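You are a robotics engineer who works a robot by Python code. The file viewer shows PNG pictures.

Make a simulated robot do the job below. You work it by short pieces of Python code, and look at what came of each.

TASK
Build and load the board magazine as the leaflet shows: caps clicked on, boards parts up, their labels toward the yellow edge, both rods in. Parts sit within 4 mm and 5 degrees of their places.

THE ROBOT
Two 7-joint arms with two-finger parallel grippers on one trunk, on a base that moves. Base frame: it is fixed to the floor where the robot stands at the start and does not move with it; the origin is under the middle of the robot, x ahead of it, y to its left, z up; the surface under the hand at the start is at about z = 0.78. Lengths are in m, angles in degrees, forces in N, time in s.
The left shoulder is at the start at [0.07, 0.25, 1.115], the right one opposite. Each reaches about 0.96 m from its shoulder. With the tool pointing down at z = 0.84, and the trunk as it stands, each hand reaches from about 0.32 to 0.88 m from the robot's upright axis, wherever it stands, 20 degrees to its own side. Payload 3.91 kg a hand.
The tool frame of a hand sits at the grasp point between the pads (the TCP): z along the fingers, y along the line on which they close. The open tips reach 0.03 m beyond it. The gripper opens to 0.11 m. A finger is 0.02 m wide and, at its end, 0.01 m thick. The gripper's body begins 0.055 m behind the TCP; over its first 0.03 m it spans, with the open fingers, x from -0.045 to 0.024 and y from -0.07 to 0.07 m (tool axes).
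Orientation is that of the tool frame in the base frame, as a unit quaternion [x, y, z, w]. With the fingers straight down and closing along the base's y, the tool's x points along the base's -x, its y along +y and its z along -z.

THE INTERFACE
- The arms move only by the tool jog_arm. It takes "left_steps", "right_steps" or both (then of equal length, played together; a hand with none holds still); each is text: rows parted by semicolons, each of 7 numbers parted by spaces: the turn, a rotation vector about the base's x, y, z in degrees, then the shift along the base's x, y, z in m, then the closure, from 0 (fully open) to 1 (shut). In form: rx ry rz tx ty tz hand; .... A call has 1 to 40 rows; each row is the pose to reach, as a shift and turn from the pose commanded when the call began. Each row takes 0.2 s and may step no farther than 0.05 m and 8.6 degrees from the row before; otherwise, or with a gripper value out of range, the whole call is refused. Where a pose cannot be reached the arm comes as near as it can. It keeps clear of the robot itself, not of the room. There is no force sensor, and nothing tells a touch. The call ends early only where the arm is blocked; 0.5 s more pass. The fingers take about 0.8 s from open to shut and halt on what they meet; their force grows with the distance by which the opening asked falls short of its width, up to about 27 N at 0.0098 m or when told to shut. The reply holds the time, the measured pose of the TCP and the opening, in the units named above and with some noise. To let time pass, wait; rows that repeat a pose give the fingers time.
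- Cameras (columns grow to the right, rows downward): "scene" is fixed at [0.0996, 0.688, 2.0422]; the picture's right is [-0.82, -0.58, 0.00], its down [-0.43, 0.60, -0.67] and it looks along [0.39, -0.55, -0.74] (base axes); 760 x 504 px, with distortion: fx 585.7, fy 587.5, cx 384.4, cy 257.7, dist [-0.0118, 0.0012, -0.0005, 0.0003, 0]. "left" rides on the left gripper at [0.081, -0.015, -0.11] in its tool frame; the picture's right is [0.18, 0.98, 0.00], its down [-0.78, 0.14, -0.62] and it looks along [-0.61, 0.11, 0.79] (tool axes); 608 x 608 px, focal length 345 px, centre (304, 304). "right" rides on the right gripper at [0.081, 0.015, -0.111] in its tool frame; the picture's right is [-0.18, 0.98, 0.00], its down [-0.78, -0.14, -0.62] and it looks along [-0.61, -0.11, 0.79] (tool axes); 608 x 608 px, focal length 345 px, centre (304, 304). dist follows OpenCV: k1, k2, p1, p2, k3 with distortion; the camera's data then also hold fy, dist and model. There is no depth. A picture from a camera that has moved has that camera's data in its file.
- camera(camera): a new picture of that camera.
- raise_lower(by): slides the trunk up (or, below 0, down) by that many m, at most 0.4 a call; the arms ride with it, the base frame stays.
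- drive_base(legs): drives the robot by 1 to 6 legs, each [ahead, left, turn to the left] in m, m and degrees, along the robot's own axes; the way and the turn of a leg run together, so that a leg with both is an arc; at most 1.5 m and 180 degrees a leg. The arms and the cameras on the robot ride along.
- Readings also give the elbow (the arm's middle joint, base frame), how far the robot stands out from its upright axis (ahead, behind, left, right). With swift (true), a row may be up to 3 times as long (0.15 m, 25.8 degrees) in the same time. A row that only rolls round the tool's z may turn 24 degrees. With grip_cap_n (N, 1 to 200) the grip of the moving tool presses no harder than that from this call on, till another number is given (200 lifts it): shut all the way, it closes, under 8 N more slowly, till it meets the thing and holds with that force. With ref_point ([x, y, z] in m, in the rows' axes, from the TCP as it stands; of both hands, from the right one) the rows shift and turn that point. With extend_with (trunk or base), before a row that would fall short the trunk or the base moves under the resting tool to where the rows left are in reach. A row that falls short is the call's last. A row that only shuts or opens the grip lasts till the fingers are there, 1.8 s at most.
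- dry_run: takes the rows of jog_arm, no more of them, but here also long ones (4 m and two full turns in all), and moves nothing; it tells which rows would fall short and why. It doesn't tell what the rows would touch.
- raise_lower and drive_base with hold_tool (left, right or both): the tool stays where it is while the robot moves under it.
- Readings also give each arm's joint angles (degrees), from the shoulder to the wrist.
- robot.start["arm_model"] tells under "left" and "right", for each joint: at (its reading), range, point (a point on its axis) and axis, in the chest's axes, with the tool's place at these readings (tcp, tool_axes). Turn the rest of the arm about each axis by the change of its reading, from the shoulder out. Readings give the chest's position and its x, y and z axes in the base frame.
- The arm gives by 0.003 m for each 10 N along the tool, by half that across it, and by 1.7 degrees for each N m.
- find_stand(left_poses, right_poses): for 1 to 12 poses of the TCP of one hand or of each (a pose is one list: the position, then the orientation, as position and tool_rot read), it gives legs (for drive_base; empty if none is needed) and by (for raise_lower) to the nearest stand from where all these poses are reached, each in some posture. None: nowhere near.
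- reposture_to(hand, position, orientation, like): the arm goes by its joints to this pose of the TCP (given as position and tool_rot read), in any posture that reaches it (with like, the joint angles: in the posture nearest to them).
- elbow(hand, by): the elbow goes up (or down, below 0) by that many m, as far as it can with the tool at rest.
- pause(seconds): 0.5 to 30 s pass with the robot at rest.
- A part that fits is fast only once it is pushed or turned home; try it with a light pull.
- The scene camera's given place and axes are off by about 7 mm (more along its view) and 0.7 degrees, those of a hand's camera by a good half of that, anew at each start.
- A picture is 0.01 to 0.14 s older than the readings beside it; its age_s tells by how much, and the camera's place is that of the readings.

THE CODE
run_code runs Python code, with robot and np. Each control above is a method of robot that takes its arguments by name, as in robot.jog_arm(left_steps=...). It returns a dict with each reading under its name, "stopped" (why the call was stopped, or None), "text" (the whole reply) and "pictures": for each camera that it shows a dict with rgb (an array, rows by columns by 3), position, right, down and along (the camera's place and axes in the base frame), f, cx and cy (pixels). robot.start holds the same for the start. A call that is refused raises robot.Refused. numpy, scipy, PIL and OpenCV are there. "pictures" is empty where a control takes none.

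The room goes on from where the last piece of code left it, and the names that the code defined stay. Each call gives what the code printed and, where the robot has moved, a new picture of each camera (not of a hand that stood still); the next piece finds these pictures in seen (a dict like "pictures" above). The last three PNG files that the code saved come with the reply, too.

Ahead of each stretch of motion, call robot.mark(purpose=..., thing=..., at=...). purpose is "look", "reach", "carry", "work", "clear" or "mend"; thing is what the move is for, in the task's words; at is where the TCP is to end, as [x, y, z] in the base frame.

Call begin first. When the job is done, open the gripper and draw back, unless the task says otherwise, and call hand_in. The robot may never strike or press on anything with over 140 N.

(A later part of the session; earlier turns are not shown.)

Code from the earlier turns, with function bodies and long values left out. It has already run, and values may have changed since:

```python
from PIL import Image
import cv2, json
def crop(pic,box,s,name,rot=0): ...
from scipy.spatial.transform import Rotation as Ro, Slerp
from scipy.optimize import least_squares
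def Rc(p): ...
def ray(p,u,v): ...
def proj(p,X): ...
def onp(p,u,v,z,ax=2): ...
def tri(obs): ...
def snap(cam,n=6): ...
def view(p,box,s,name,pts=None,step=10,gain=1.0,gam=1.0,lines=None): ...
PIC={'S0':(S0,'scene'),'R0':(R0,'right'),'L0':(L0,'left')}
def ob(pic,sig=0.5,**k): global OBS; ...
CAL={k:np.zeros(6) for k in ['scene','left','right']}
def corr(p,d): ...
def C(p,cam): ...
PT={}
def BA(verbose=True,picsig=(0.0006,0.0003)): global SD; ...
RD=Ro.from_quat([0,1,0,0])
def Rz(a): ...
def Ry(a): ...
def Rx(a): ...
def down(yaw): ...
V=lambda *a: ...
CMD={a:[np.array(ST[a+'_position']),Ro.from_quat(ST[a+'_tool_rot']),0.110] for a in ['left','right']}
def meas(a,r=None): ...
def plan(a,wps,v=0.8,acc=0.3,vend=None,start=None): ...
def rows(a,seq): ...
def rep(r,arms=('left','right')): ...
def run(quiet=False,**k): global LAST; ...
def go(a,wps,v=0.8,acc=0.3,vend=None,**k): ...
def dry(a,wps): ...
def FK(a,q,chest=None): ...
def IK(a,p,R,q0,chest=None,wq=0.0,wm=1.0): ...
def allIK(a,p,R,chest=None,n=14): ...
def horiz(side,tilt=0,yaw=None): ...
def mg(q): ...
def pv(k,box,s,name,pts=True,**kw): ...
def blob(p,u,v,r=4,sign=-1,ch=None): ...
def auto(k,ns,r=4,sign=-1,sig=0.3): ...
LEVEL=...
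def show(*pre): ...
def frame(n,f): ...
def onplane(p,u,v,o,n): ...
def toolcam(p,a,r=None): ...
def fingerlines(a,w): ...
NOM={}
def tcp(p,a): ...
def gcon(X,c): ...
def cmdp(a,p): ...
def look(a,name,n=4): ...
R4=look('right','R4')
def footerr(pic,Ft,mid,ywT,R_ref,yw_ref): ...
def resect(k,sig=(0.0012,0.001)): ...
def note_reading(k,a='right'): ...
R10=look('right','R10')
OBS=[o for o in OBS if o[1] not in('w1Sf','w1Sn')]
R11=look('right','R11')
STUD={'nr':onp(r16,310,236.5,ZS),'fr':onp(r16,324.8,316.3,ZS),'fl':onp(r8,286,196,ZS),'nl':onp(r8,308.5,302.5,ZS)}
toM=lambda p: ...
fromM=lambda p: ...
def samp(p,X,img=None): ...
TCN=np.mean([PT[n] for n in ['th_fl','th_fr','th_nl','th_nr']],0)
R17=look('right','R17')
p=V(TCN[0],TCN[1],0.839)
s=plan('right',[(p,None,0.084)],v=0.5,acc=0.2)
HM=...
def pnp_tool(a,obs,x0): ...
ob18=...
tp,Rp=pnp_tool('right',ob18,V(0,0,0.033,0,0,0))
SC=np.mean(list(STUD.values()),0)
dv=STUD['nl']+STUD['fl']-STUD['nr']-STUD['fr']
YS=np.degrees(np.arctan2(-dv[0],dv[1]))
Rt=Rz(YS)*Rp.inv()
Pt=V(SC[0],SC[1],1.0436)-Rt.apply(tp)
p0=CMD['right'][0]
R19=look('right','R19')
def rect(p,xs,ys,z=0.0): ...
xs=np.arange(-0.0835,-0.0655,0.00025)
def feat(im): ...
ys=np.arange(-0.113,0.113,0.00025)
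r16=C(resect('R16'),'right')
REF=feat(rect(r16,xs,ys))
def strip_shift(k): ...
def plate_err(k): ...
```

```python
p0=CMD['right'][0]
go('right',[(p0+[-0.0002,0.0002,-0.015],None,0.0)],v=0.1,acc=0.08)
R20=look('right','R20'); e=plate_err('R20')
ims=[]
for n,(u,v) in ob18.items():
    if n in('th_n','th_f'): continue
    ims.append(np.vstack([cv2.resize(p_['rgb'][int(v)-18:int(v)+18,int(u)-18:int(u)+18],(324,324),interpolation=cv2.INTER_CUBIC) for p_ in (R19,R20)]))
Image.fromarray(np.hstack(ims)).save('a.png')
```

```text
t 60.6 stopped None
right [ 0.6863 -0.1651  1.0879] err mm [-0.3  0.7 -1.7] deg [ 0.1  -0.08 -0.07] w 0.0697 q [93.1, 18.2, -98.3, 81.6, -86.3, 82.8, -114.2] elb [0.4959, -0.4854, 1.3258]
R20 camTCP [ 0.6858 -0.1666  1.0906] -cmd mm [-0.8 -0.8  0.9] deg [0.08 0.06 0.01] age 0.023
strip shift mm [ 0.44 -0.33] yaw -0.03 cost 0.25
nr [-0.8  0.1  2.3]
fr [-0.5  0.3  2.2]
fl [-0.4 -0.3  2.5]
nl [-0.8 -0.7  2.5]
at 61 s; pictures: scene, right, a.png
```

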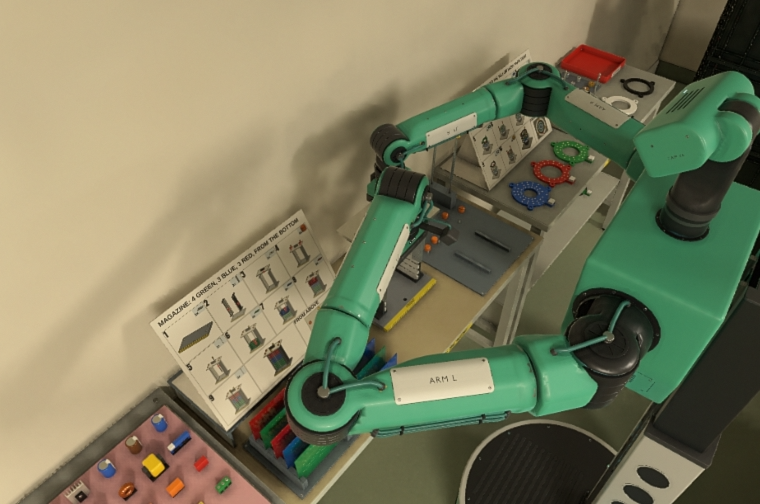

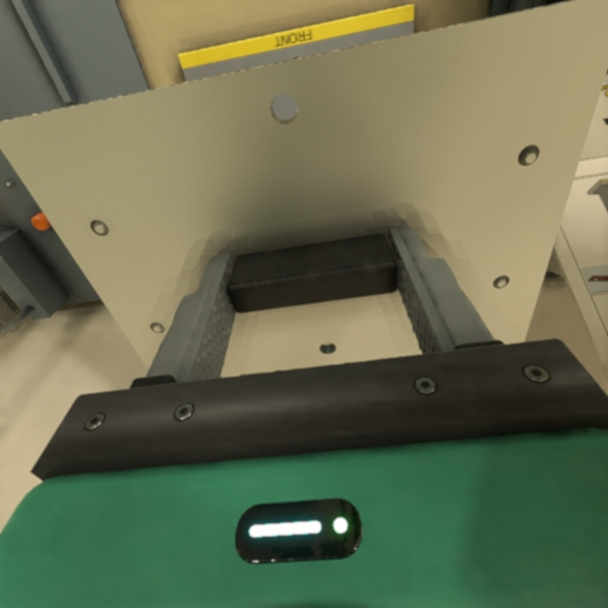

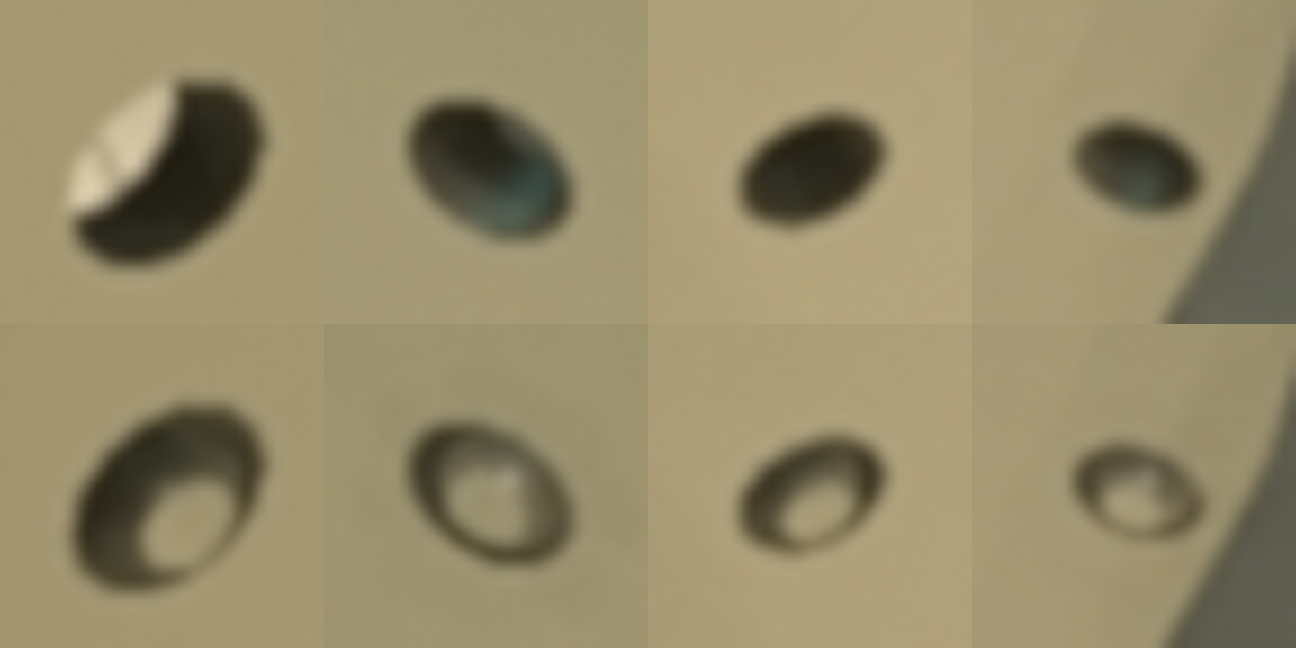

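```python
p0=CMD['right'][0]
go('right',[((p0[0]+0.0002,p0[1],1.0755),None,0.0)],v=0.1,acc=0.08)
R21=look('right','R21'); e=plate_err('R21')
pv('R21',(0,0,608,400),2.3,'a.png',gam=0.8,pts=False)
```

```text
t 61.6 stopped None
right [ 0.6866 -0.1655  1.0823] err mm [-0.2  0.3  6.8] deg [-0.24 -0.07 -0.19] w 0.0697 q [92.4, 18.0, -98.6, 81.1, -86.8, 82.4, -114.4] elb [0.4969, -0.4851, 1.3189]
R21 camTCP [ 0.6858 -0.1676  1.0822] -cmd mm [-1.  -1.8  6.7] deg [-0.09  0.05 -0.01] age 0.027
strip shift mm [ 0.29 -0.16] yaw -0.03 cost 0.3
nr [-1.  -0.8 -5.8]
fr [-0.6 -0.6 -5.9]
fl [-0.5 -1.2 -6.1]
nl [-0.9 -1.5 -6.1]
at 62 s; pictures: scene, right, a.png
```

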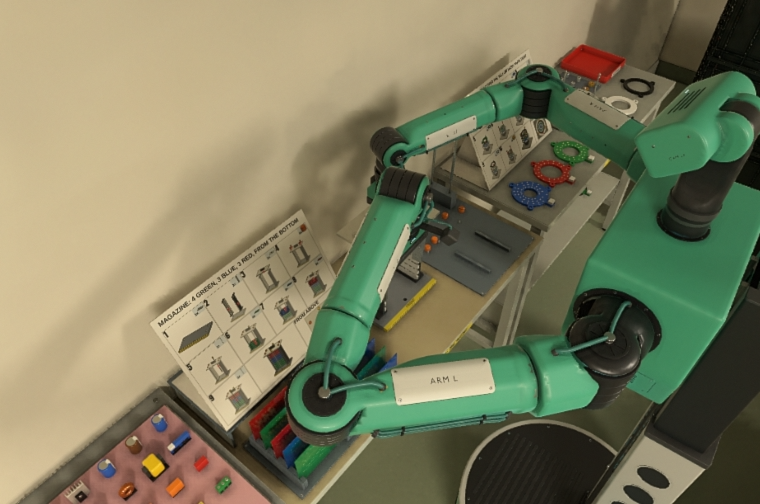

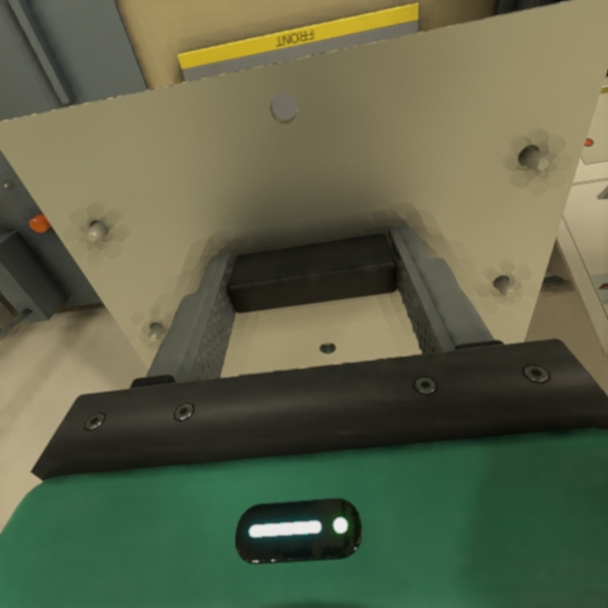

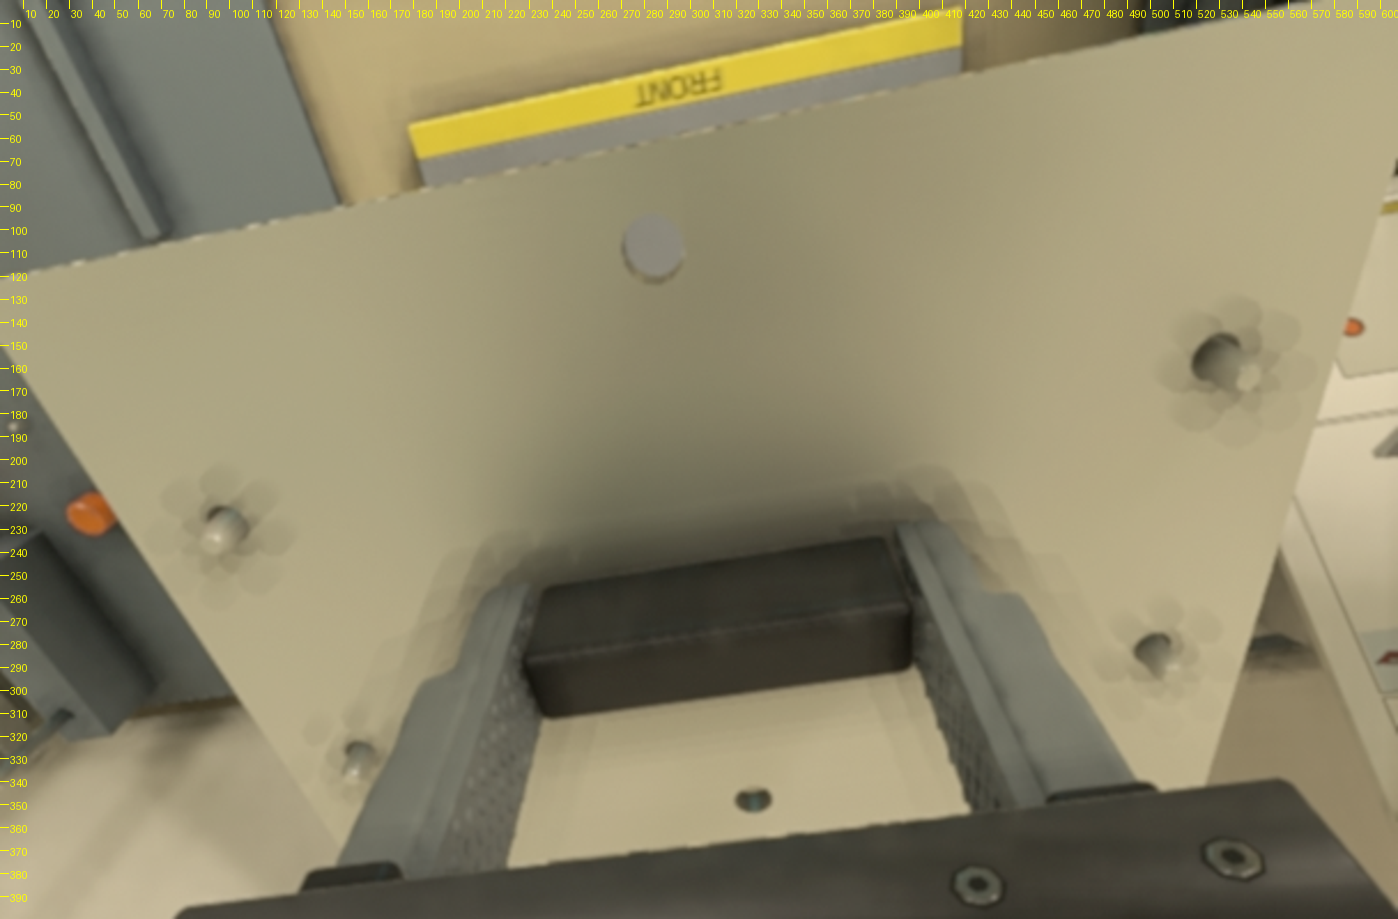

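```python
Rn=CMD['right'][1]
robot.mark(purpose='clear',thing='top plate',at=[0.675,-0.185,1.15])
pr=V(0.6868,-0.1658,1.0815)
s=[(pr,Rn,0.068),(pr,Rn,0.088)]
run(right=s+plan('right',[((0.6868,-0.166,1.135),None,0.088,0.02),((0.672,-0.185,1.155),None,0.088)],v=0.6,start=s[-1]))
R22=look('right','R22')
pv('R22',(60,0,608,400),2.5,'a.png',gam=0.8,pts=False)
```

```text
t 63.5 stopped None
right [ 0.6724 -0.1851  1.1537] err mm [ 0.4 -0.1 -1.3] deg [-0.24 -0.07 -0.19] w 0.0878 q [97.7, 21.5, -95.8, 85.8, -82.9, 87.5, -113.5] elb [0.4845, -0.5071, 1.361]
R22 camTCP [ 0.6731 -0.1855  1.1541] -cmd mm [ 1.1 -0.5 -0.9] deg [-0.24 -0.04 -0.02] age 0.019
at 64 s; pictures: scene, right, a.png
```

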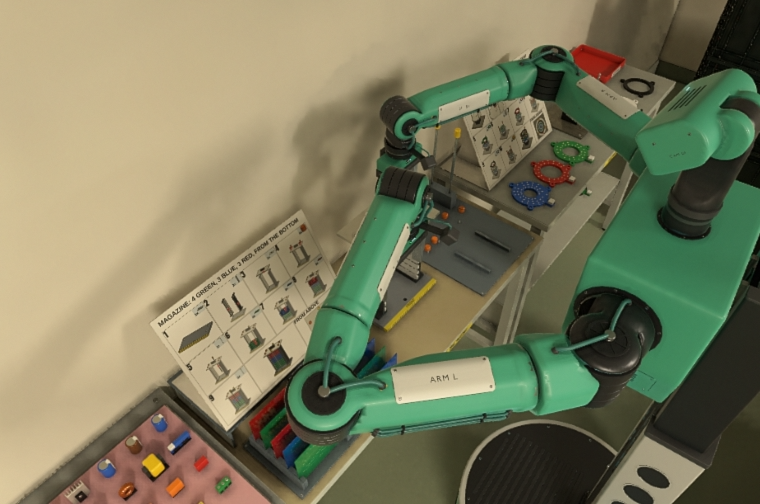

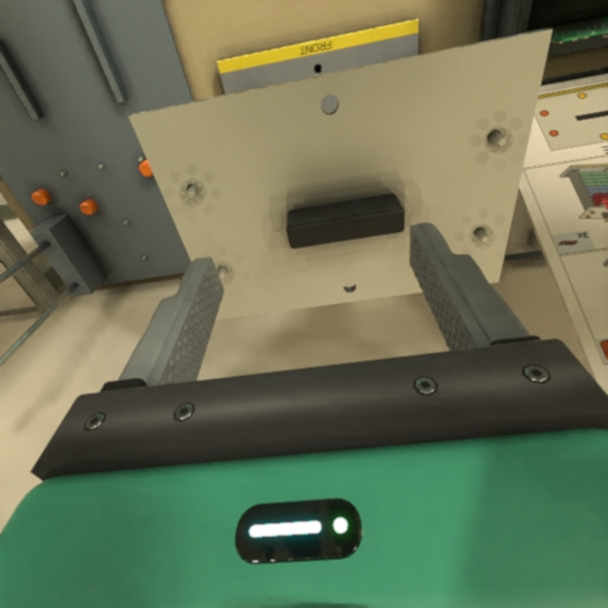

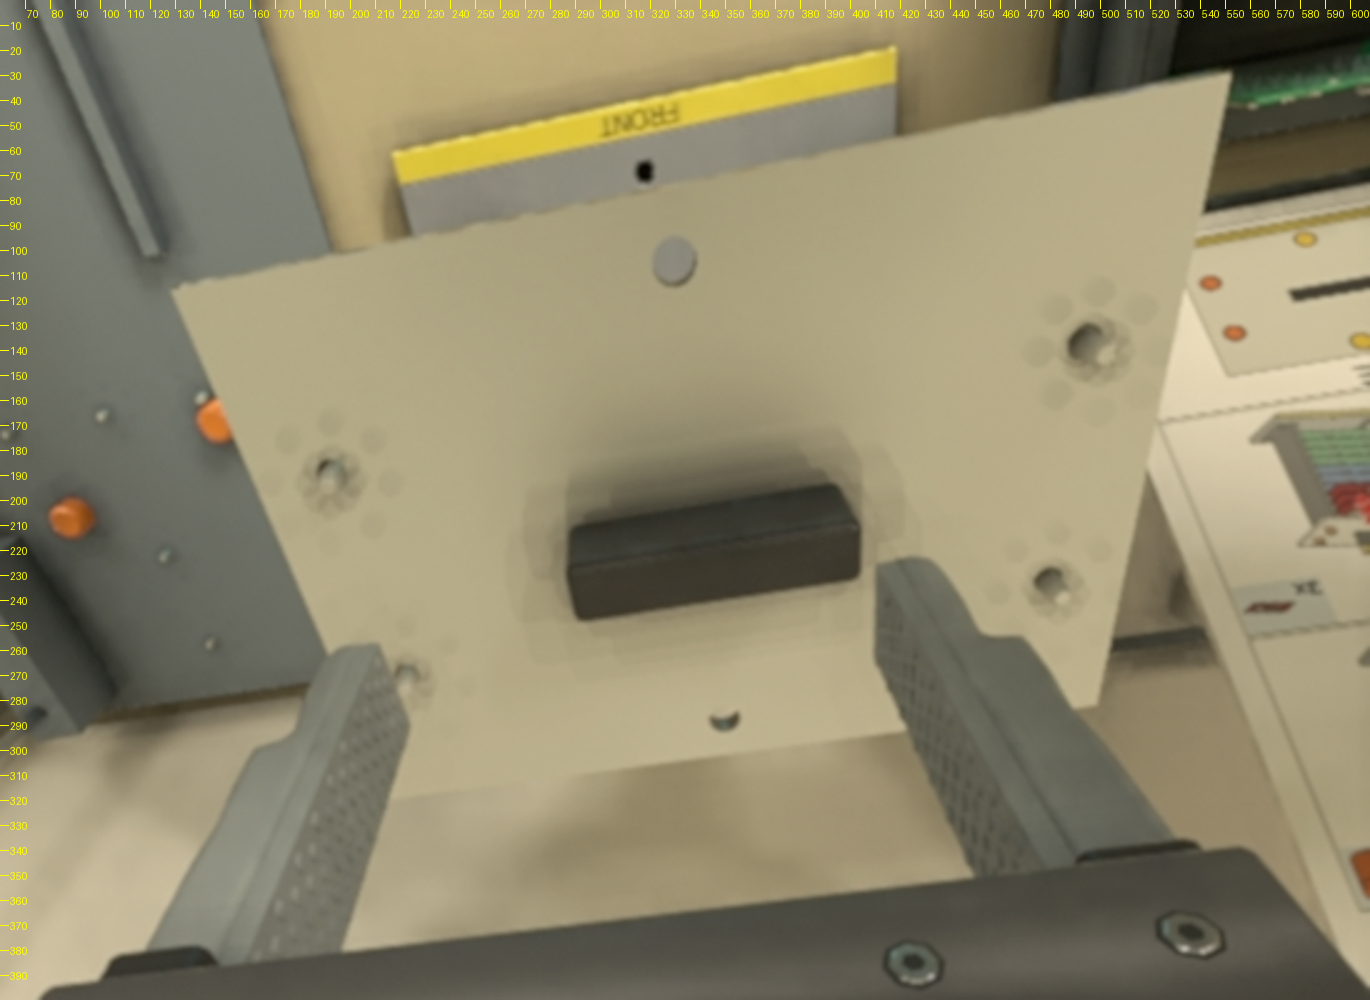

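```python
def zooms(items,name,h=16,s=10,cols=4,**kw):
    T=[]
    for p,(u,v) in items:
        b=(int(u)-h,int(v)-h,int(u)+h,int(v)+h); view(p,b,s,'/tmp/t.png',pts=[(u,v)],step=5,**kw); T.append(np.array(Image.open('/tmp/t.png')))
    while len(T)%cols: T.append(T[0]*0)
    Image.fromarray(np.vstack([np.hstack(T[i:i+cols]) for i in range(0,len(T),cols)])).save(name)
zooms([(R21,x) for x in [(542.5,164),(93.7,235),(511,290),(153,335)]]+[(R22,x) for x in [(502.8,141.6),(190.6,193),(485,238),(221.7,275),(128.3,116),(552.3,29),(498.5,282),(329.8,104.2),(349.7,287.5)]],'a.png',gam=1.6,gain=1.15)
```

```text
at 64 s; pictures: t.png, a.png
```

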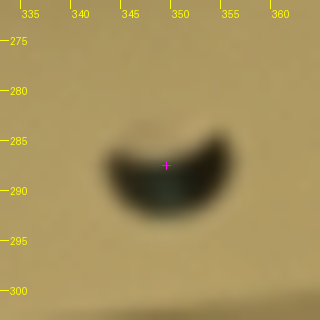

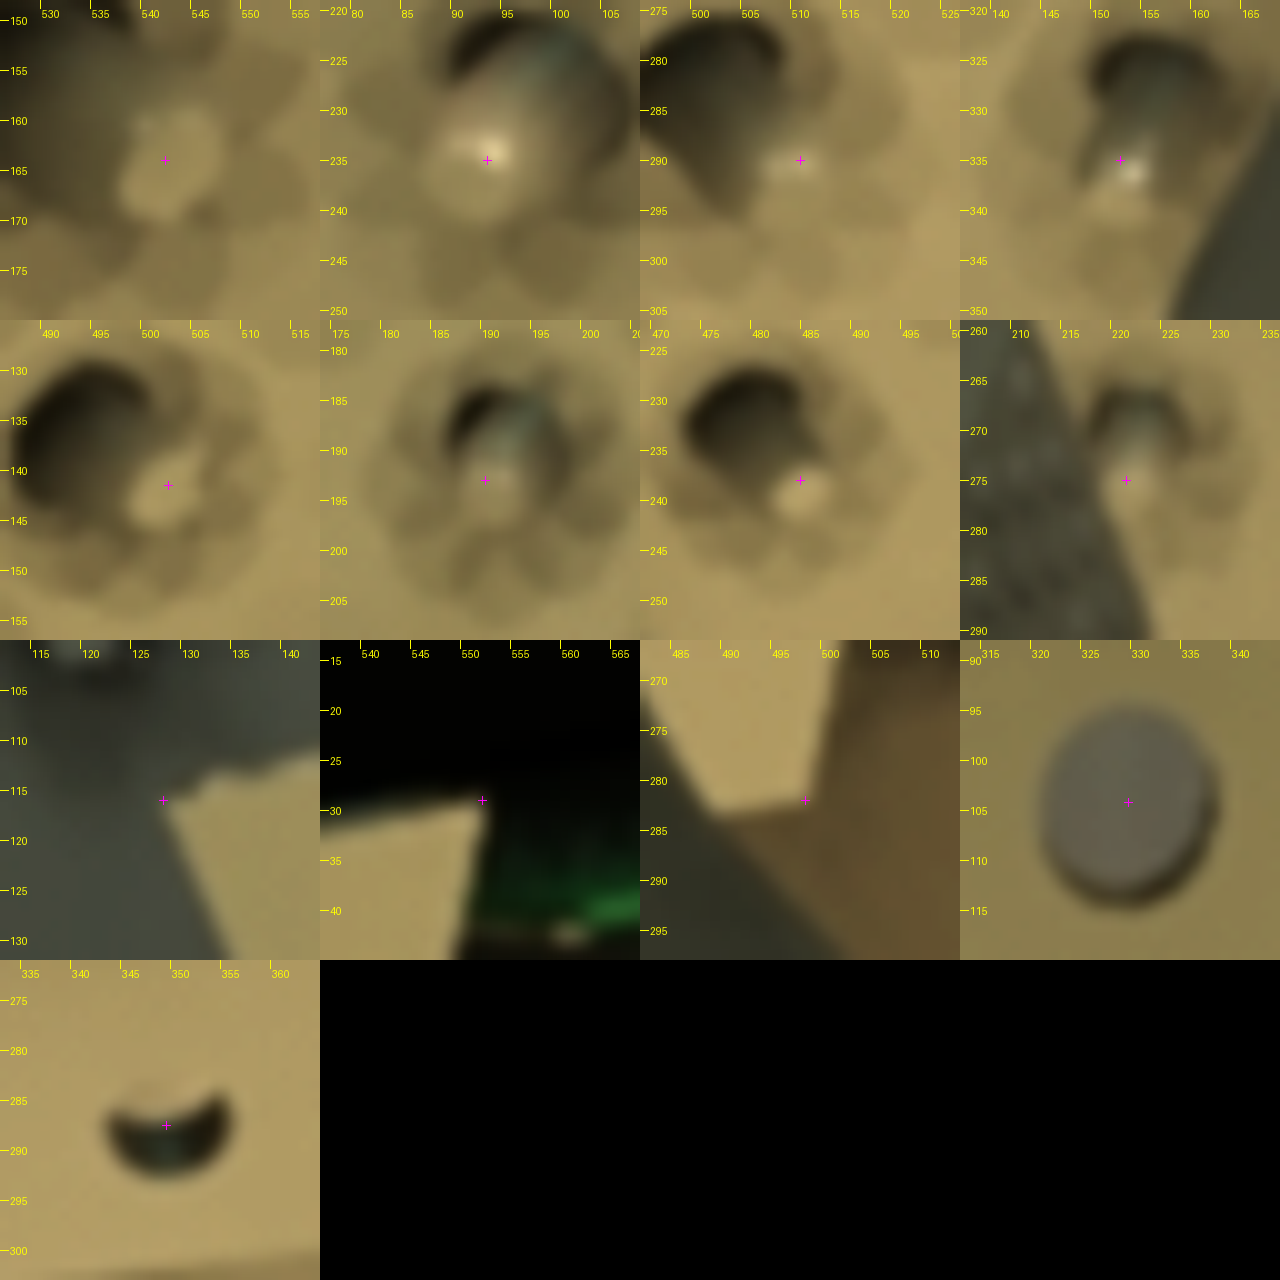

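```python
import io
def zooms(items,name,h=16,s=10,cols=4,**kw):
    T=[]
    for p,(u,v) in items:
        b=(int(u)-h,int(v)-h,int(u)+h,int(v)+h); f=io.BytesIO(); f.name='x.png'; view(p,b,s,f,pts=[(u,v)],step=5,**kw); f.seek(0); T.append(np.array(Image.open(f)))
    while len(T)%cols: T.append(T[0]*0)
    Image.fromarray(np.vstack([np.hstack(T[i:i+cols]) for i in range(0,len(T),cols)])).save(name)
ob('R21',S_nl=(542.8,164.3),S_nr=(92.2,236.8),S_fl=(510.8,292.5),S_fr=(152.8,338.5),Ph_n=(284.3,108.3),Ph_f=(327.5,348),Ph_nl=(528.5,154.8),Ph_nr=(99.3,227.8),Ph_fl=(501.3,281),Ph_fr=(157,327.2))
ob('R22',S_nl=(502.5,142),S_nr=(190.6,194.5),S_fl=(485.2,239.2),S_fr=(221.5,276),Ph_n=(329.8,104.6),Ph_f=(349.8,287.4),P_nr=(128.1,116),P_nl=(552.7,28.8),P_fl=(498.8,282.4))
auto('R22',['bh_n'],6); auto('R22',['cp1','cp2','w2pn','w2pf'],3,1)
LEVEL+=[['S_nl','S_nr','S_fl','S_fr'],['Ph_n','Ph_f','Ph_nl','Ph_nr','Ph_fl','Ph_fr','P_nr','P_nl','P_fl','P_fr']]
def pcon(X,c):
    d=lambda a,b: np.linalg.norm(X(a)-X(b))
    return np.array([d('Ph_n','Ph_f')-d('th_n','th_f'),d('Ph_nl','Ph_nr')-d('th_nl','th_nr'),d('Ph_fl','Ph_fr')-d('th_fl','th_fr'),d('P_nl','P_nr')-d('tc_nl','tc_nr')])/0.0002
EXTRA=[gcon,pcon]
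import contextlib
def qBA():
    f=io.StringIO()
    with contextlib.redirect_stdout(f): BA(False,picsig=(0.001,0.001))
    L=f.getvalue().splitlines(); print('\n'.join(L[:3]+[l for l in L[3:] if not l.endswith('[]')]))
qBA(); show('S_','P','cap','cp','bh')
MO=(PT['bh_n']+PT['bh_f'])/2
def tilted(yaw,t): return Rz(yaw)*Ry(-t)*RD
c4=PT['cap4']
robot.mark(purpose='reach',thing='cap',at=[c4[0],c4[1],0.819])
go('right',[((0.665,-0.36,1.15),down(-15),0.05,0.06),((0.665,-0.385,0.98),down(-20),0.036,0.04),((c4[0],c4[1]-0.001,0.875),None,None,0.015),((c4[0],c4[1]-0.001,0.85),None,None)],v=0.8,acc=0.2,vend=0.12)
R23=look('right','R23')
pv('R23',(150,100,480,370),4,'a.png',gam=0.8,lines=fingerlines('right',0.036))
```

```text
R22 bh_n (np.float64(317.92), np.float64(68.68)) [-0.1  1.1]
R22 cp1 (np.float64(61.96), np.float64(173.86)) [-0.7  1.6]
R22 cp2 (np.float64(100.43), np.float64(166.4)) [-0.5  1.5]
R22 w2pn (np.float64(125.43), np.float64(222.67)) [-0.   0.4]
R22 w2pf (np.float64(143.7), np.float64(257.71)) [-0.2 -0.1]
scene [ 0.27  0.09 -0.44] [1.7 0.8 6.2] sd [0.14 0.12 0.1 ] [3.4 3.9 3.3]
left [ 0.66 -0.65  0.09] [-1.2  2.1 10. ] sd [0.15 0.13 0.09] [1.4 1.4 2.2]
right [-0.14  0.1  -0.39] [-2.3 -7.9 10.3] sd [0.09 0.07 0.07] [0.6 1.6 2. ]
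L0 rms 0.31 [('tc_fl', array([1.3, 0.3]))]
R0 rms 0.78 [('tc_nl', array([-6.1,  0.1]))]
R1 rms 0.57 [('tc_nl', array([-4.9,  0.3]))]
R21 rms 4.98 [('Ph_n', array([6. , 1.1])), ('Ph_fl', array([-8.4, -0.2])), ('Ph_fr', array([19.7, -1. ]))]
R22 rms 1.63 [('S_fl', array([-0.6, -6.2])), ('Ph_n', array([-4.1,  1.7])), ('Ph_f', array([ 1.5, -1.8])), ('P_fl', array([1. , 2.3]))]
R3 rms 0.38 [('w2tnr', array([ 1.3, -0.7]))]
R4 rms 1.17 [('bh_f', array([-1.5,  0.1])), ('cp1', array([-1.6, -0. ])), ('cp2', array([-1.9,  0. ])), ('w1pn', array([-1.3, -0.2])), ('bp_fr', array([-1.8,  0.1])), ('bc_fr', array([-1.7, -0.1]))]
S0 rms 0.37 [('tc_nl', array([ 1.7, -1.3]))]
TL rms 6.01 [('g_nm', array([ 7.2, -0.2])), ('g_fm', array([ 7. , -0.7])), ('g_np', array([16.2, -0.3])), ('g_fp', array([14.5,  0.5]))]
TR rms 4.52 [('g_nm', array([-12.8,   1.4])), ('g_fm', array([-11.5,   0.8])), ('g_np', array([-3.4, -0.1])), ('g_fp', array([-3.5,  0. ])), ('g_s4', array([1.4, 0.4]))]
P_fl [0.8733 0.0056 0.913 ] [166.2 102.9 198.5]
P_nl [ 0.6126 -0.07    1.0695] [ 23.4 107.9 196.5]
P_nr [ 0.6036 -0.2612  1.0617] [ 12.5  90.9 186.5]
Ph_f [ 0.7672 -0.1679  1.0078] [15.4  1.  21.1]
Ph_fl [ 0.7343 -0.0701  1.0107] [12.6 10.  21.1]
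Ph_fr [ 0.7247 -0.2508  1.0118] [15.7  9.9 21.2]
Ph_n [ 0.6442 -0.1631  0.9122] [11.   3.1 71.2]
Ph_nl [ 0.6545 -0.0827  1.0488] [ 54.9  75.1 138. ]
Ph_nr [ 0.6453 -0.2307  1.0498] [ 42.3  95.8 131. ]
S_fl [ 0.724  -0.0728  1.0343] [14.9 10.1 22.3]
S_fr [ 0.7356 -0.2747  1.0057] [12.6  9.2 21.4]
S_nl [ 0.6662 -0.0676  1.0314] [ 7.7 10.3 22.2]
S_nr [ 0.664  -0.2712  1.0036] [ 6.4  8.9 21.6]
bh_f [ 0.7487 -0.1694  0.7847] [0.4 0.4 2.6]
bh_n [ 0.6262 -0.1624  0.785 ] [0.4 0.4 2.6]
cap1 [ 0.6857 -0.5665  0.7879] [0.6 0.7 2.7]
cap2 [ 0.7135 -0.5105  0.7878] [0.6 0.6 2.7]
cap3 [ 0.6831 -0.4019  0.7877] [0.5 0.5 2.7]
cap4 [ 0.6822 -0.3619  0.7878] [0.6 0.6 2.7]
cp1 [ 0.6645 -0.5175  0.7828] [0.6 0.6 2.7]
cp2 [ 0.6673 -0.4623  0.7827] [0.5 0.6 2.7]
cp3 [ 0.6698 -0.4075  0.7827] [0.7 0.7 2.7]
cp4 [ 0.6728 -0.3526  0.7828] [0.6 0.6 2.7]
t 67.2 stopped None
right [ 0.6833 -0.3638  0.8504] err mm [ 1.1 -0.9  0.4] deg [ 0.04  0.23 -0.04] w 0.0359 q [75.1, 34.1, -106.6, 76.7, -97.1, 63.1, -113.9] elb [0.4365, -0.5895, 1.2145]
R23 camTCP [ 0.6828 -0.3655  0.8509] -cmd mm [ 0.7 -2.6  0.9] deg [0.02 0.26 0.22] age 0.038
at 68 s; pictures: scene, right, a.png
```

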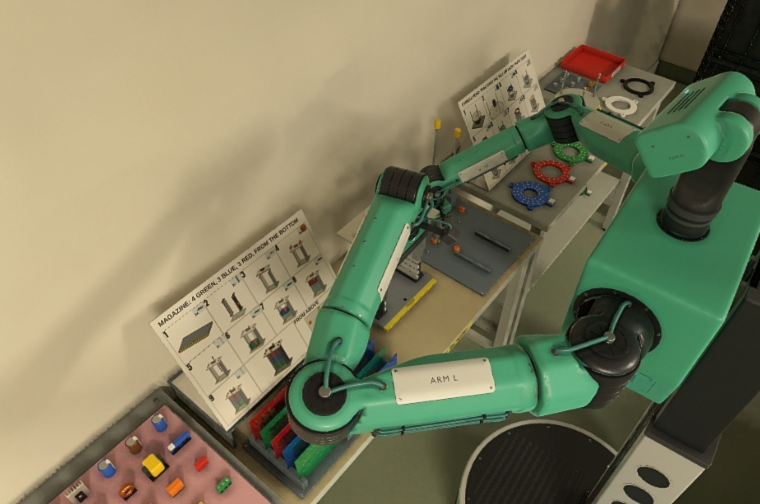

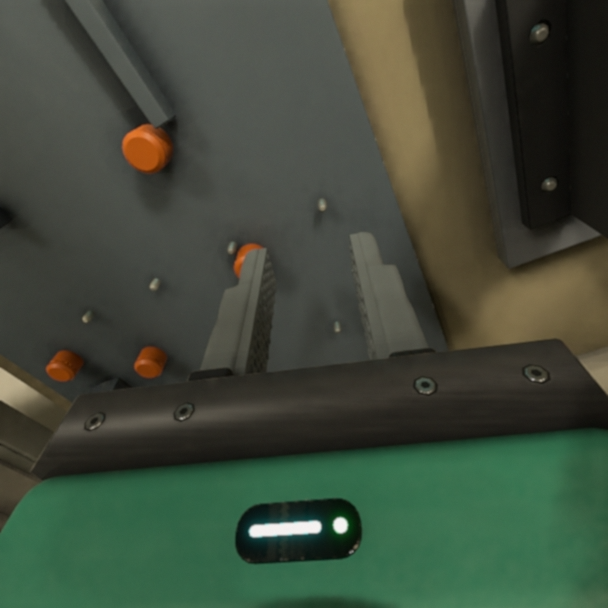

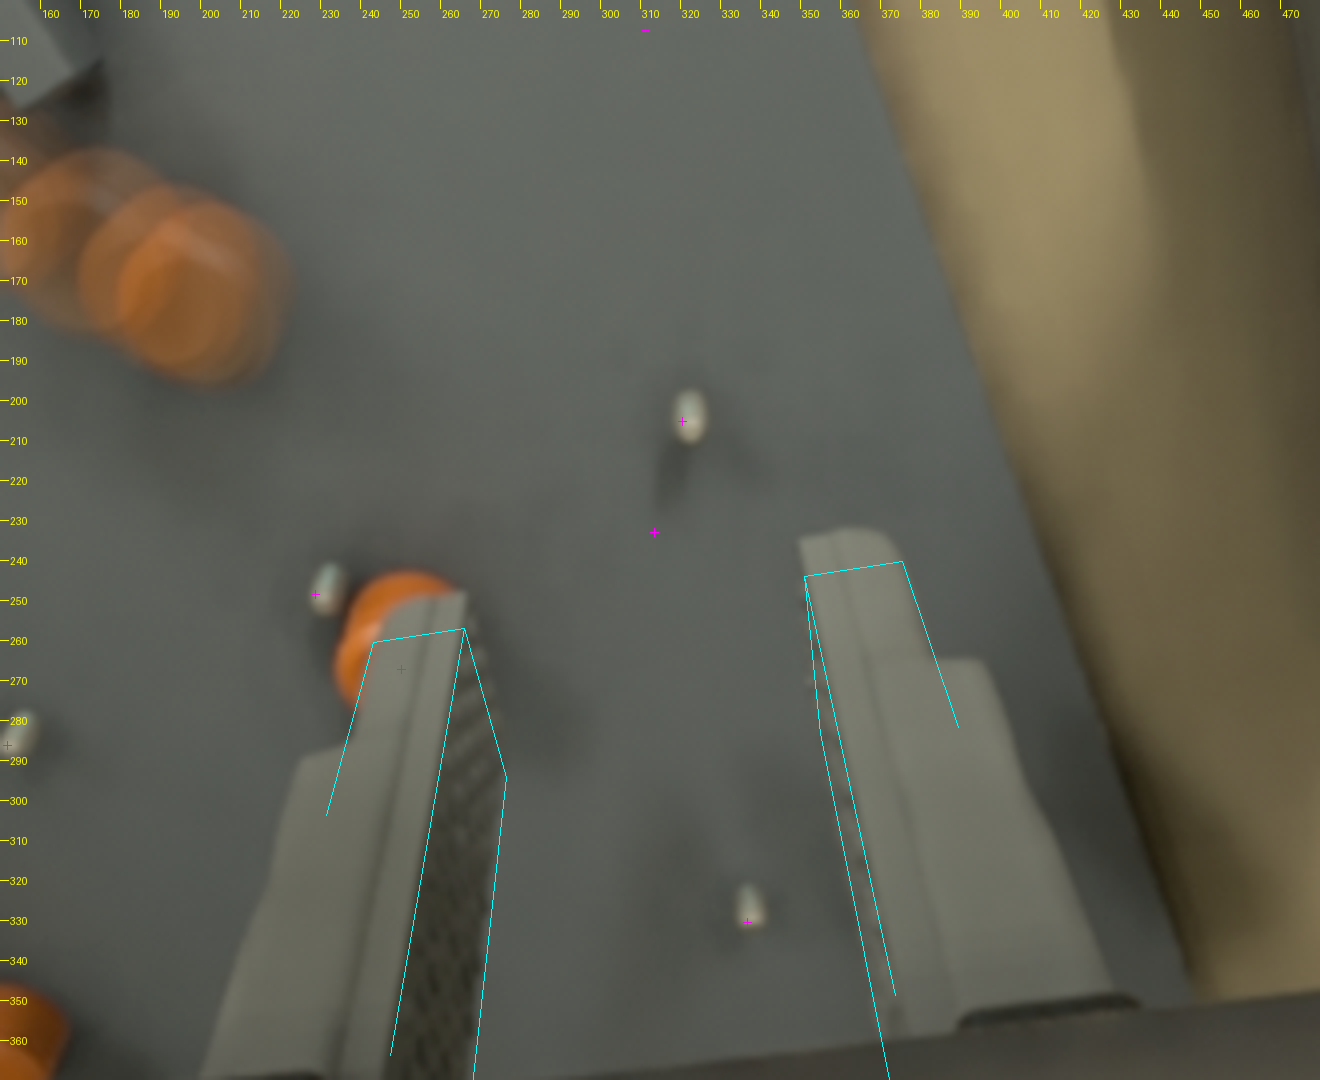

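```python
print([round(x['pictures']['right']['age_s'],3) for x in R23['raw']])
R24=look('right','R24'); del PIC['R23']
CAL['scene']=np.concatenate([np.radians([0.5,0.03,-0.45]),V(4.2,1.8,-2.5)/1000]); CAL['left']=np.concatenate([np.radians([0.22,-0.57,-0.09]),V(-0.8,2,2.4)/1000]); CAL['right']=np.concatenate([np.radians([-0.02,0.12,-0.34]),V(-3.1,-1.6,2.5)/1000])
for n in list(PT):
    O=[o for o in OBS if o[1]==n]
    if n.startswith('g_'): continue
    if n.startswith(('P','S_')): o=O[-1]; PT[n]=onp(C(*PIC[o[0]]),o[2],o[3],1.049 if n[0]=='P' else 1.057)
    else: PT[n]=PT[n]+[-0.001,0,0.0093]
for n,x in dict(g_nm=(0.01,-0.055,0.03),g_fm=(-0.01,-0.055,0.03),g_np=(0.01,0.055,0.03),g_fp=(-0.01,0.055,0.03),g_s1=(0.024,-0.046,-0.064),g_s2=(0.024,-0.025,-0.064),g_s3=(0.024,0.025,-0.064),g_s4=(0.024,0.046,-0.064)).items(): PT[n]=V(*x)
qBA(); show('S_','P','cap','cp','bh')
pv('R24',(20,60,380,390),3.6,'a.png',gam=0.8,lines=fingerlines('right',0.036))
Image.fromarray(np.hstack([x['pictures']['right']['rgb'][100:300,110:350] for x in R23['raw']])).save('b.png')
```

```text
[0.023, 0.03, 0.037, 0.038]
R24 camTCP [ 0.6827 -0.3653  0.8509] -cmd mm [ 0.5 -2.5  0.9] deg [0.02 0.25 0.21] age 0.038
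scene [ 0.48  0.04 -0.43] [ 4.   1.2 -2.2] sd [0.13 0.12 0.09] [3.4 3.8 2.9]
left [ 0.22 -0.59 -0.08] [-0.7  2.1  2.5] sd [0.1  0.1  0.07] [1.  1.  1.4]
right [ 0.02  0.14 -0.3 ] [-3.3 -1.6  2.7] sd [0.08 0.06 0.06] [0.5 0.9 1.2]
R3 rms 0.37 [('w2tnr', array([ 1.3, -0.7]))]
P_fl [ 0.7666 -0.0605  1.048 ] [0.9 0.7 1.6]
P_nl [ 0.6165 -0.0526  1.0479] [0.6 0.6 1.6]
P_nr [ 0.6049 -0.2723  1.0479] [0.6 0.6 1.6]
Ph_f [ 0.7466 -0.1698  1.048 ] [0.6 0.6 1.6]
Ph_fl [ 0.7199 -0.0782  1.048 ] [0.7 0.6 1.6]
Ph_fr [ 0.7102 -0.2577  1.048 ] [0.7 0.6 1.6]
Ph_n [ 0.6241 -0.163   1.048 ] [0.6 0.5 1.6]
Ph_nl [ 0.6603 -0.075   1.0479] [0.6 0.6 1.6]
Ph_nr [ 0.6507 -0.2546  1.0479] [0.6 0.6 1.6]
S_fl [ 0.7212 -0.0774  1.0564] [1.3 0.9 2.2]
S_fr [ 0.7106 -0.2572  1.0565] [1.2 1.  2.2]
S_nl [ 0.6617 -0.0739  1.0564] [0.8 1.  2.2]
S_nr [ 0.651  -0.2536  1.0564] [0.7 1.  2.1]
bh_f [ 0.748  -0.1695  0.7939] [0.3 0.3 1.5]
bh_n [ 0.6253 -0.1624  0.7942] [0.3 0.3 1.5]
cap1 [ 0.6843 -0.5666  0.7973] [0.6 0.7 1.6]
cap2 [ 0.7122 -0.5107  0.7972] [0.5 0.6 1.6]
cap3 [ 0.6819 -0.4022  0.7971] [0.5 0.5 1.6]
cap4 [ 0.6811 -0.3621  0.7972] [0.5 0.5 1.6]
cp1 [ 0.6632 -0.5176  0.7922] [0.5 0.6 1.6]
cp2 [ 0.6661 -0.4624  0.7921] [0.5 0.5 1.6]
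cp3 [ 0.6685 -0.4078  0.7922] [0.6 0.6 1.6]
cp4 [ 0.6717 -0.3529  0.7922] [0.6 0.6 1.6]
at 68 s; pictures: a.png, b.png
```

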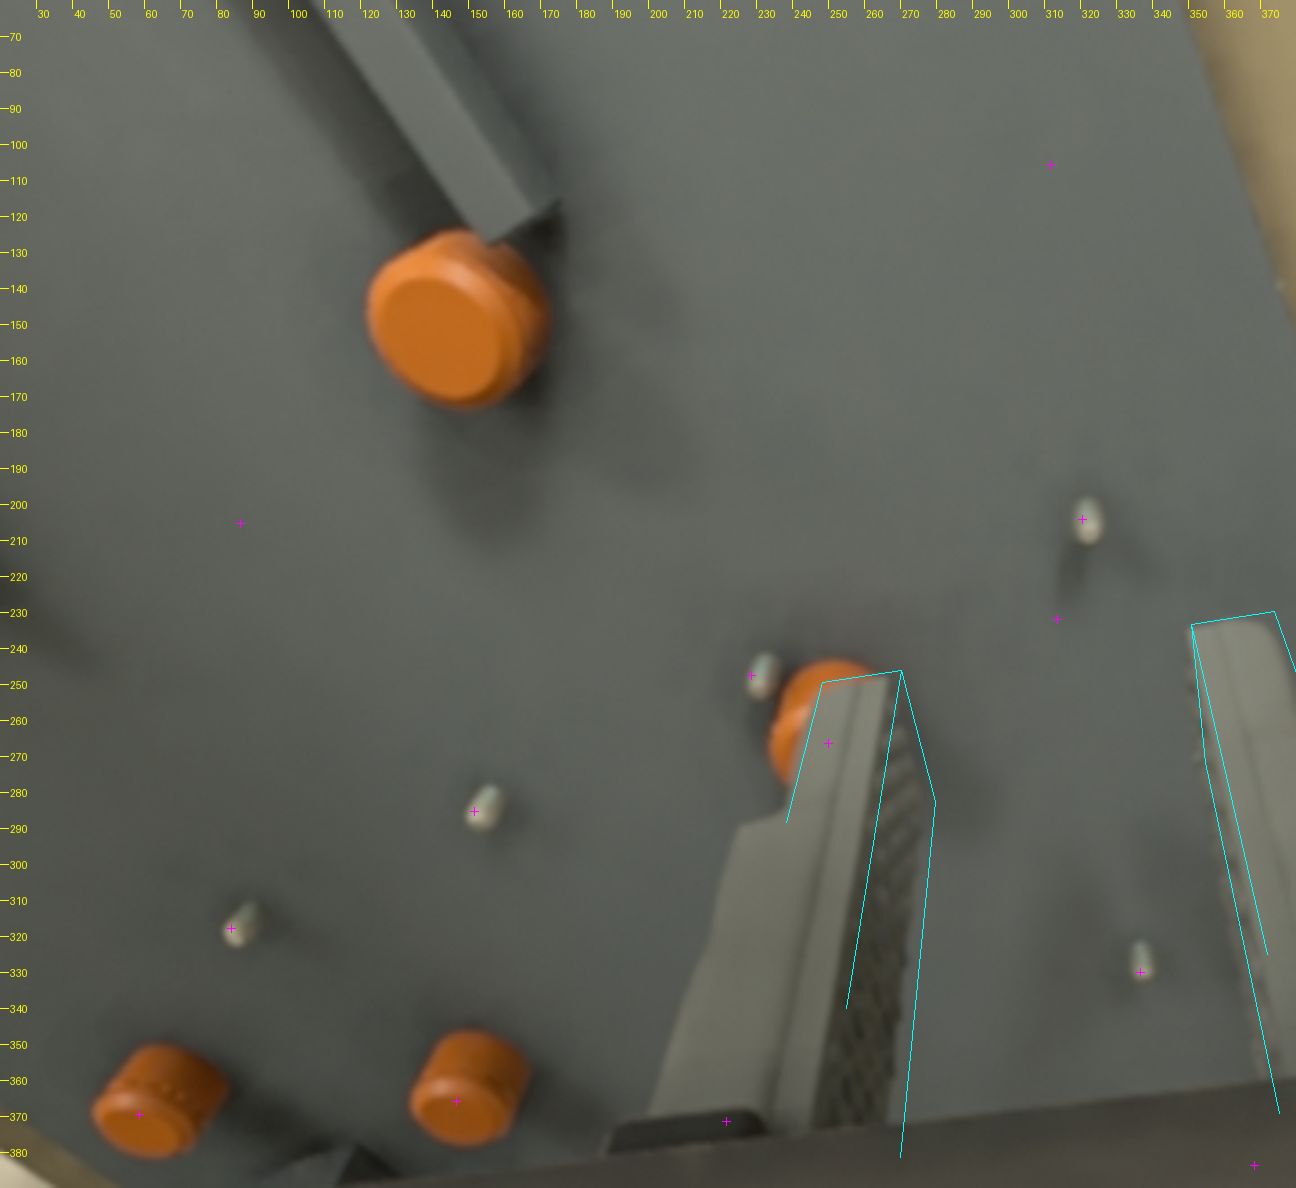

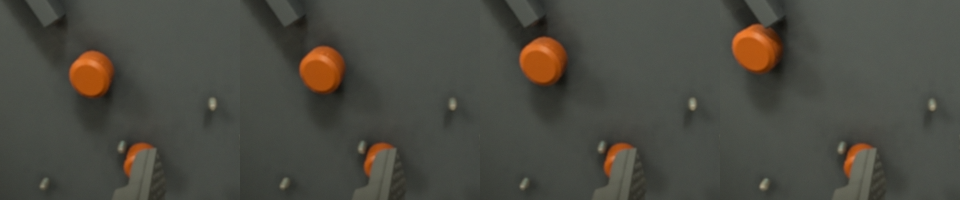

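```python
OBS=[o for o in OBS if not o[1].startswith('cap')]
for n in ['cap1','cap2','cap3','cap4']: PT.pop(n)
ob('R24',bp_nr=blob(R24,540.5,32.5,7,1),bp_fr=blob(R24,549.5,184.5,5,1),bc_fr=(511.8,268.3))
r24=C(resect('R24'),'right')
zooms([(R24,(142.3,154.3)),(R24,(146.5,370.3)),(R24,(58,373.5)),(R24,(511.8,268.3)),(R10,(240.6,82.6)),(R10,(160,61.7)),(R4,(249,19.5)),(R11,(164.5,183.5)),(R17,(389.3,346)),(R24,(540.5,32.5)),(R24,(549.5,184.5))],'a.png',h=26,s=6,gam=0.9)
print(onp(r24,142.3,154.3,0.80),onp(r24,155.5,127.8,0.797),onp(r24,168.5,119,0.797),onp(r24,105,60,0.797))
```

```text
resect R24 [ 0.   -0.01  0.01] [0.5 0.  0.7] rms 2.47
[ 0.611  -0.4081  0.8   ] [ 0.6061 -0.3969  0.797 ] [ 0.6063 -0.3897  0.797 ] [ 0.5792 -0.3966  0.797 ]
at 68 s; pictures: a.png
```

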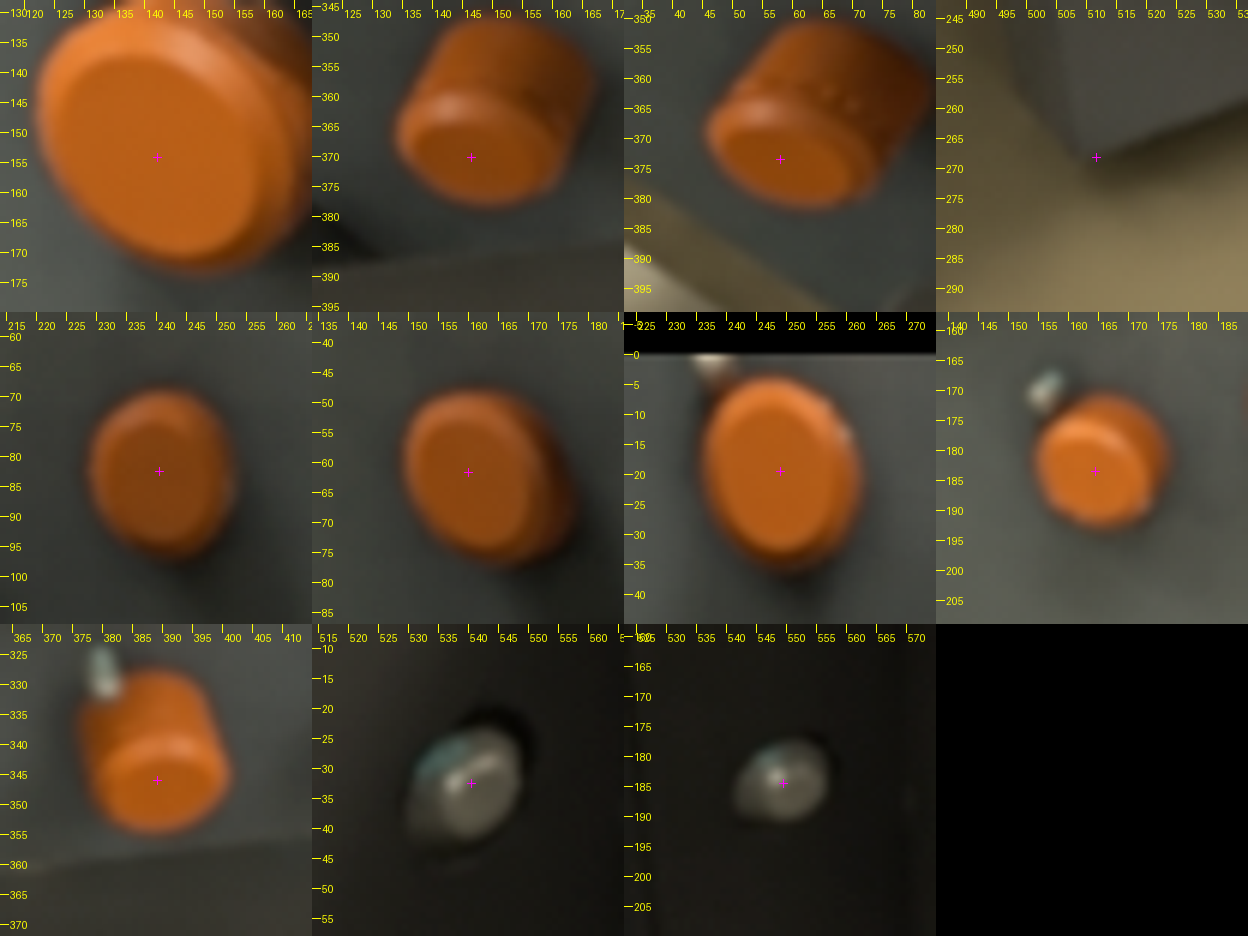

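```python
OBS=[o for o in OBS if o[0]!='R24']
ob('R24',cap2=(146.8,370.5),cap1=(58,373.7),cap4=(142.3,154.3),bc_fr=(510,268),cp4=(322.3,206.3),cp3=(231,250),cp2=(153,286.5),cp1=(85,319.5))
ob('R10',cap2=(240,83),cap1=(159.8,62.3)); ob('R4',cap3=(248.3,20.7)); ob('R11',cap3=(163.7,184)); ob('R17',cap3=(388.8,347))
PT.update(cap1=V(0.684,-0.566,0.8),cap2=V(0.712,-0.51,0.8),cap3=V(0.682,-0.402,0.8),cap4=V(0.611,-0.408,0.8))
qBA(); show('cap','ts','cp')
r24=C(resect('R24'),'right')
c=PT['cap4']; th=np.linspace(0,2*np.pi,40)
def circ(c,r,dz=0): return c+np.stack([r*np.cos(th),r*np.sin(th),dz+0*th],1)
view(R24,(100,110,190,190),8,'a.png',lines=[proj(r24,circ(c,0.009,-0.002)),proj(r24,circ(c,0.009,-0.015)),proj(r24,circ(c,0.007))])
c=PT['cap2']
view(R24,(115,330,185,390),10,'b.png',lines=[proj(r24,circ(c,0.009,-0.002)),proj(r24,circ(c,0.009,-0.015)),proj(r24,circ(c,0.007))])
```

```text
scene [ 0.49 -0.01 -0.42] [ 5.4  1.1 -2.2] sd [0.14 0.13 0.09] [3.6 4.  2.9]
left [ 0.22 -0.58 -0.09] [-0.8  2.1  2.6] sd [0.1  0.1  0.07] [1.  1.  1.4]
right [ 0.01  0.14 -0.3 ] [-3.3 -1.6  2.7] sd [0.07 0.06 0.06] [0.5 0.9 1.2]
R3 rms 0.37 [('w2tnr', array([ 1.3, -0.8]))]
cap1 [ 0.6845 -0.5665  0.7998] [0.6 0.8 1.6]
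cap2 [ 0.7122 -0.5104  0.7999] [0.6 0.7 1.6]
cap3 [ 0.6824 -0.4027  0.7997] [0.5 0.5 1.6]
cap4 [ 0.6099 -0.4091  0.7998] [0.5 0.6 1.6]
cp1 [ 0.6631 -0.5174  0.7927] [0.5 0.6 1.5]
cp2 [ 0.666  -0.4622  0.7925] [0.5 0.5 1.5]
cp3 [ 0.669  -0.4077  0.7927] [0.5 0.5 1.6]
cp4 [ 0.672  -0.3533  0.7928] [0.5 0.5 1.6]
ts_fl [ 0.8478 -0.3345  0.7855] [0.7 0.6 1.7]
ts_nl [ 0.4665 -0.3119  0.7856] [0.6 0.6 1.6]
ts_nr [ 0.4504 -0.5888  0.7856] [0.8 0.9 1.7]
resect R24 [ 0.01 -0.02  0.06] [-1.  -0.5  0.8] rms 0.3
at 68 s; pictures: a.png, b.png
```

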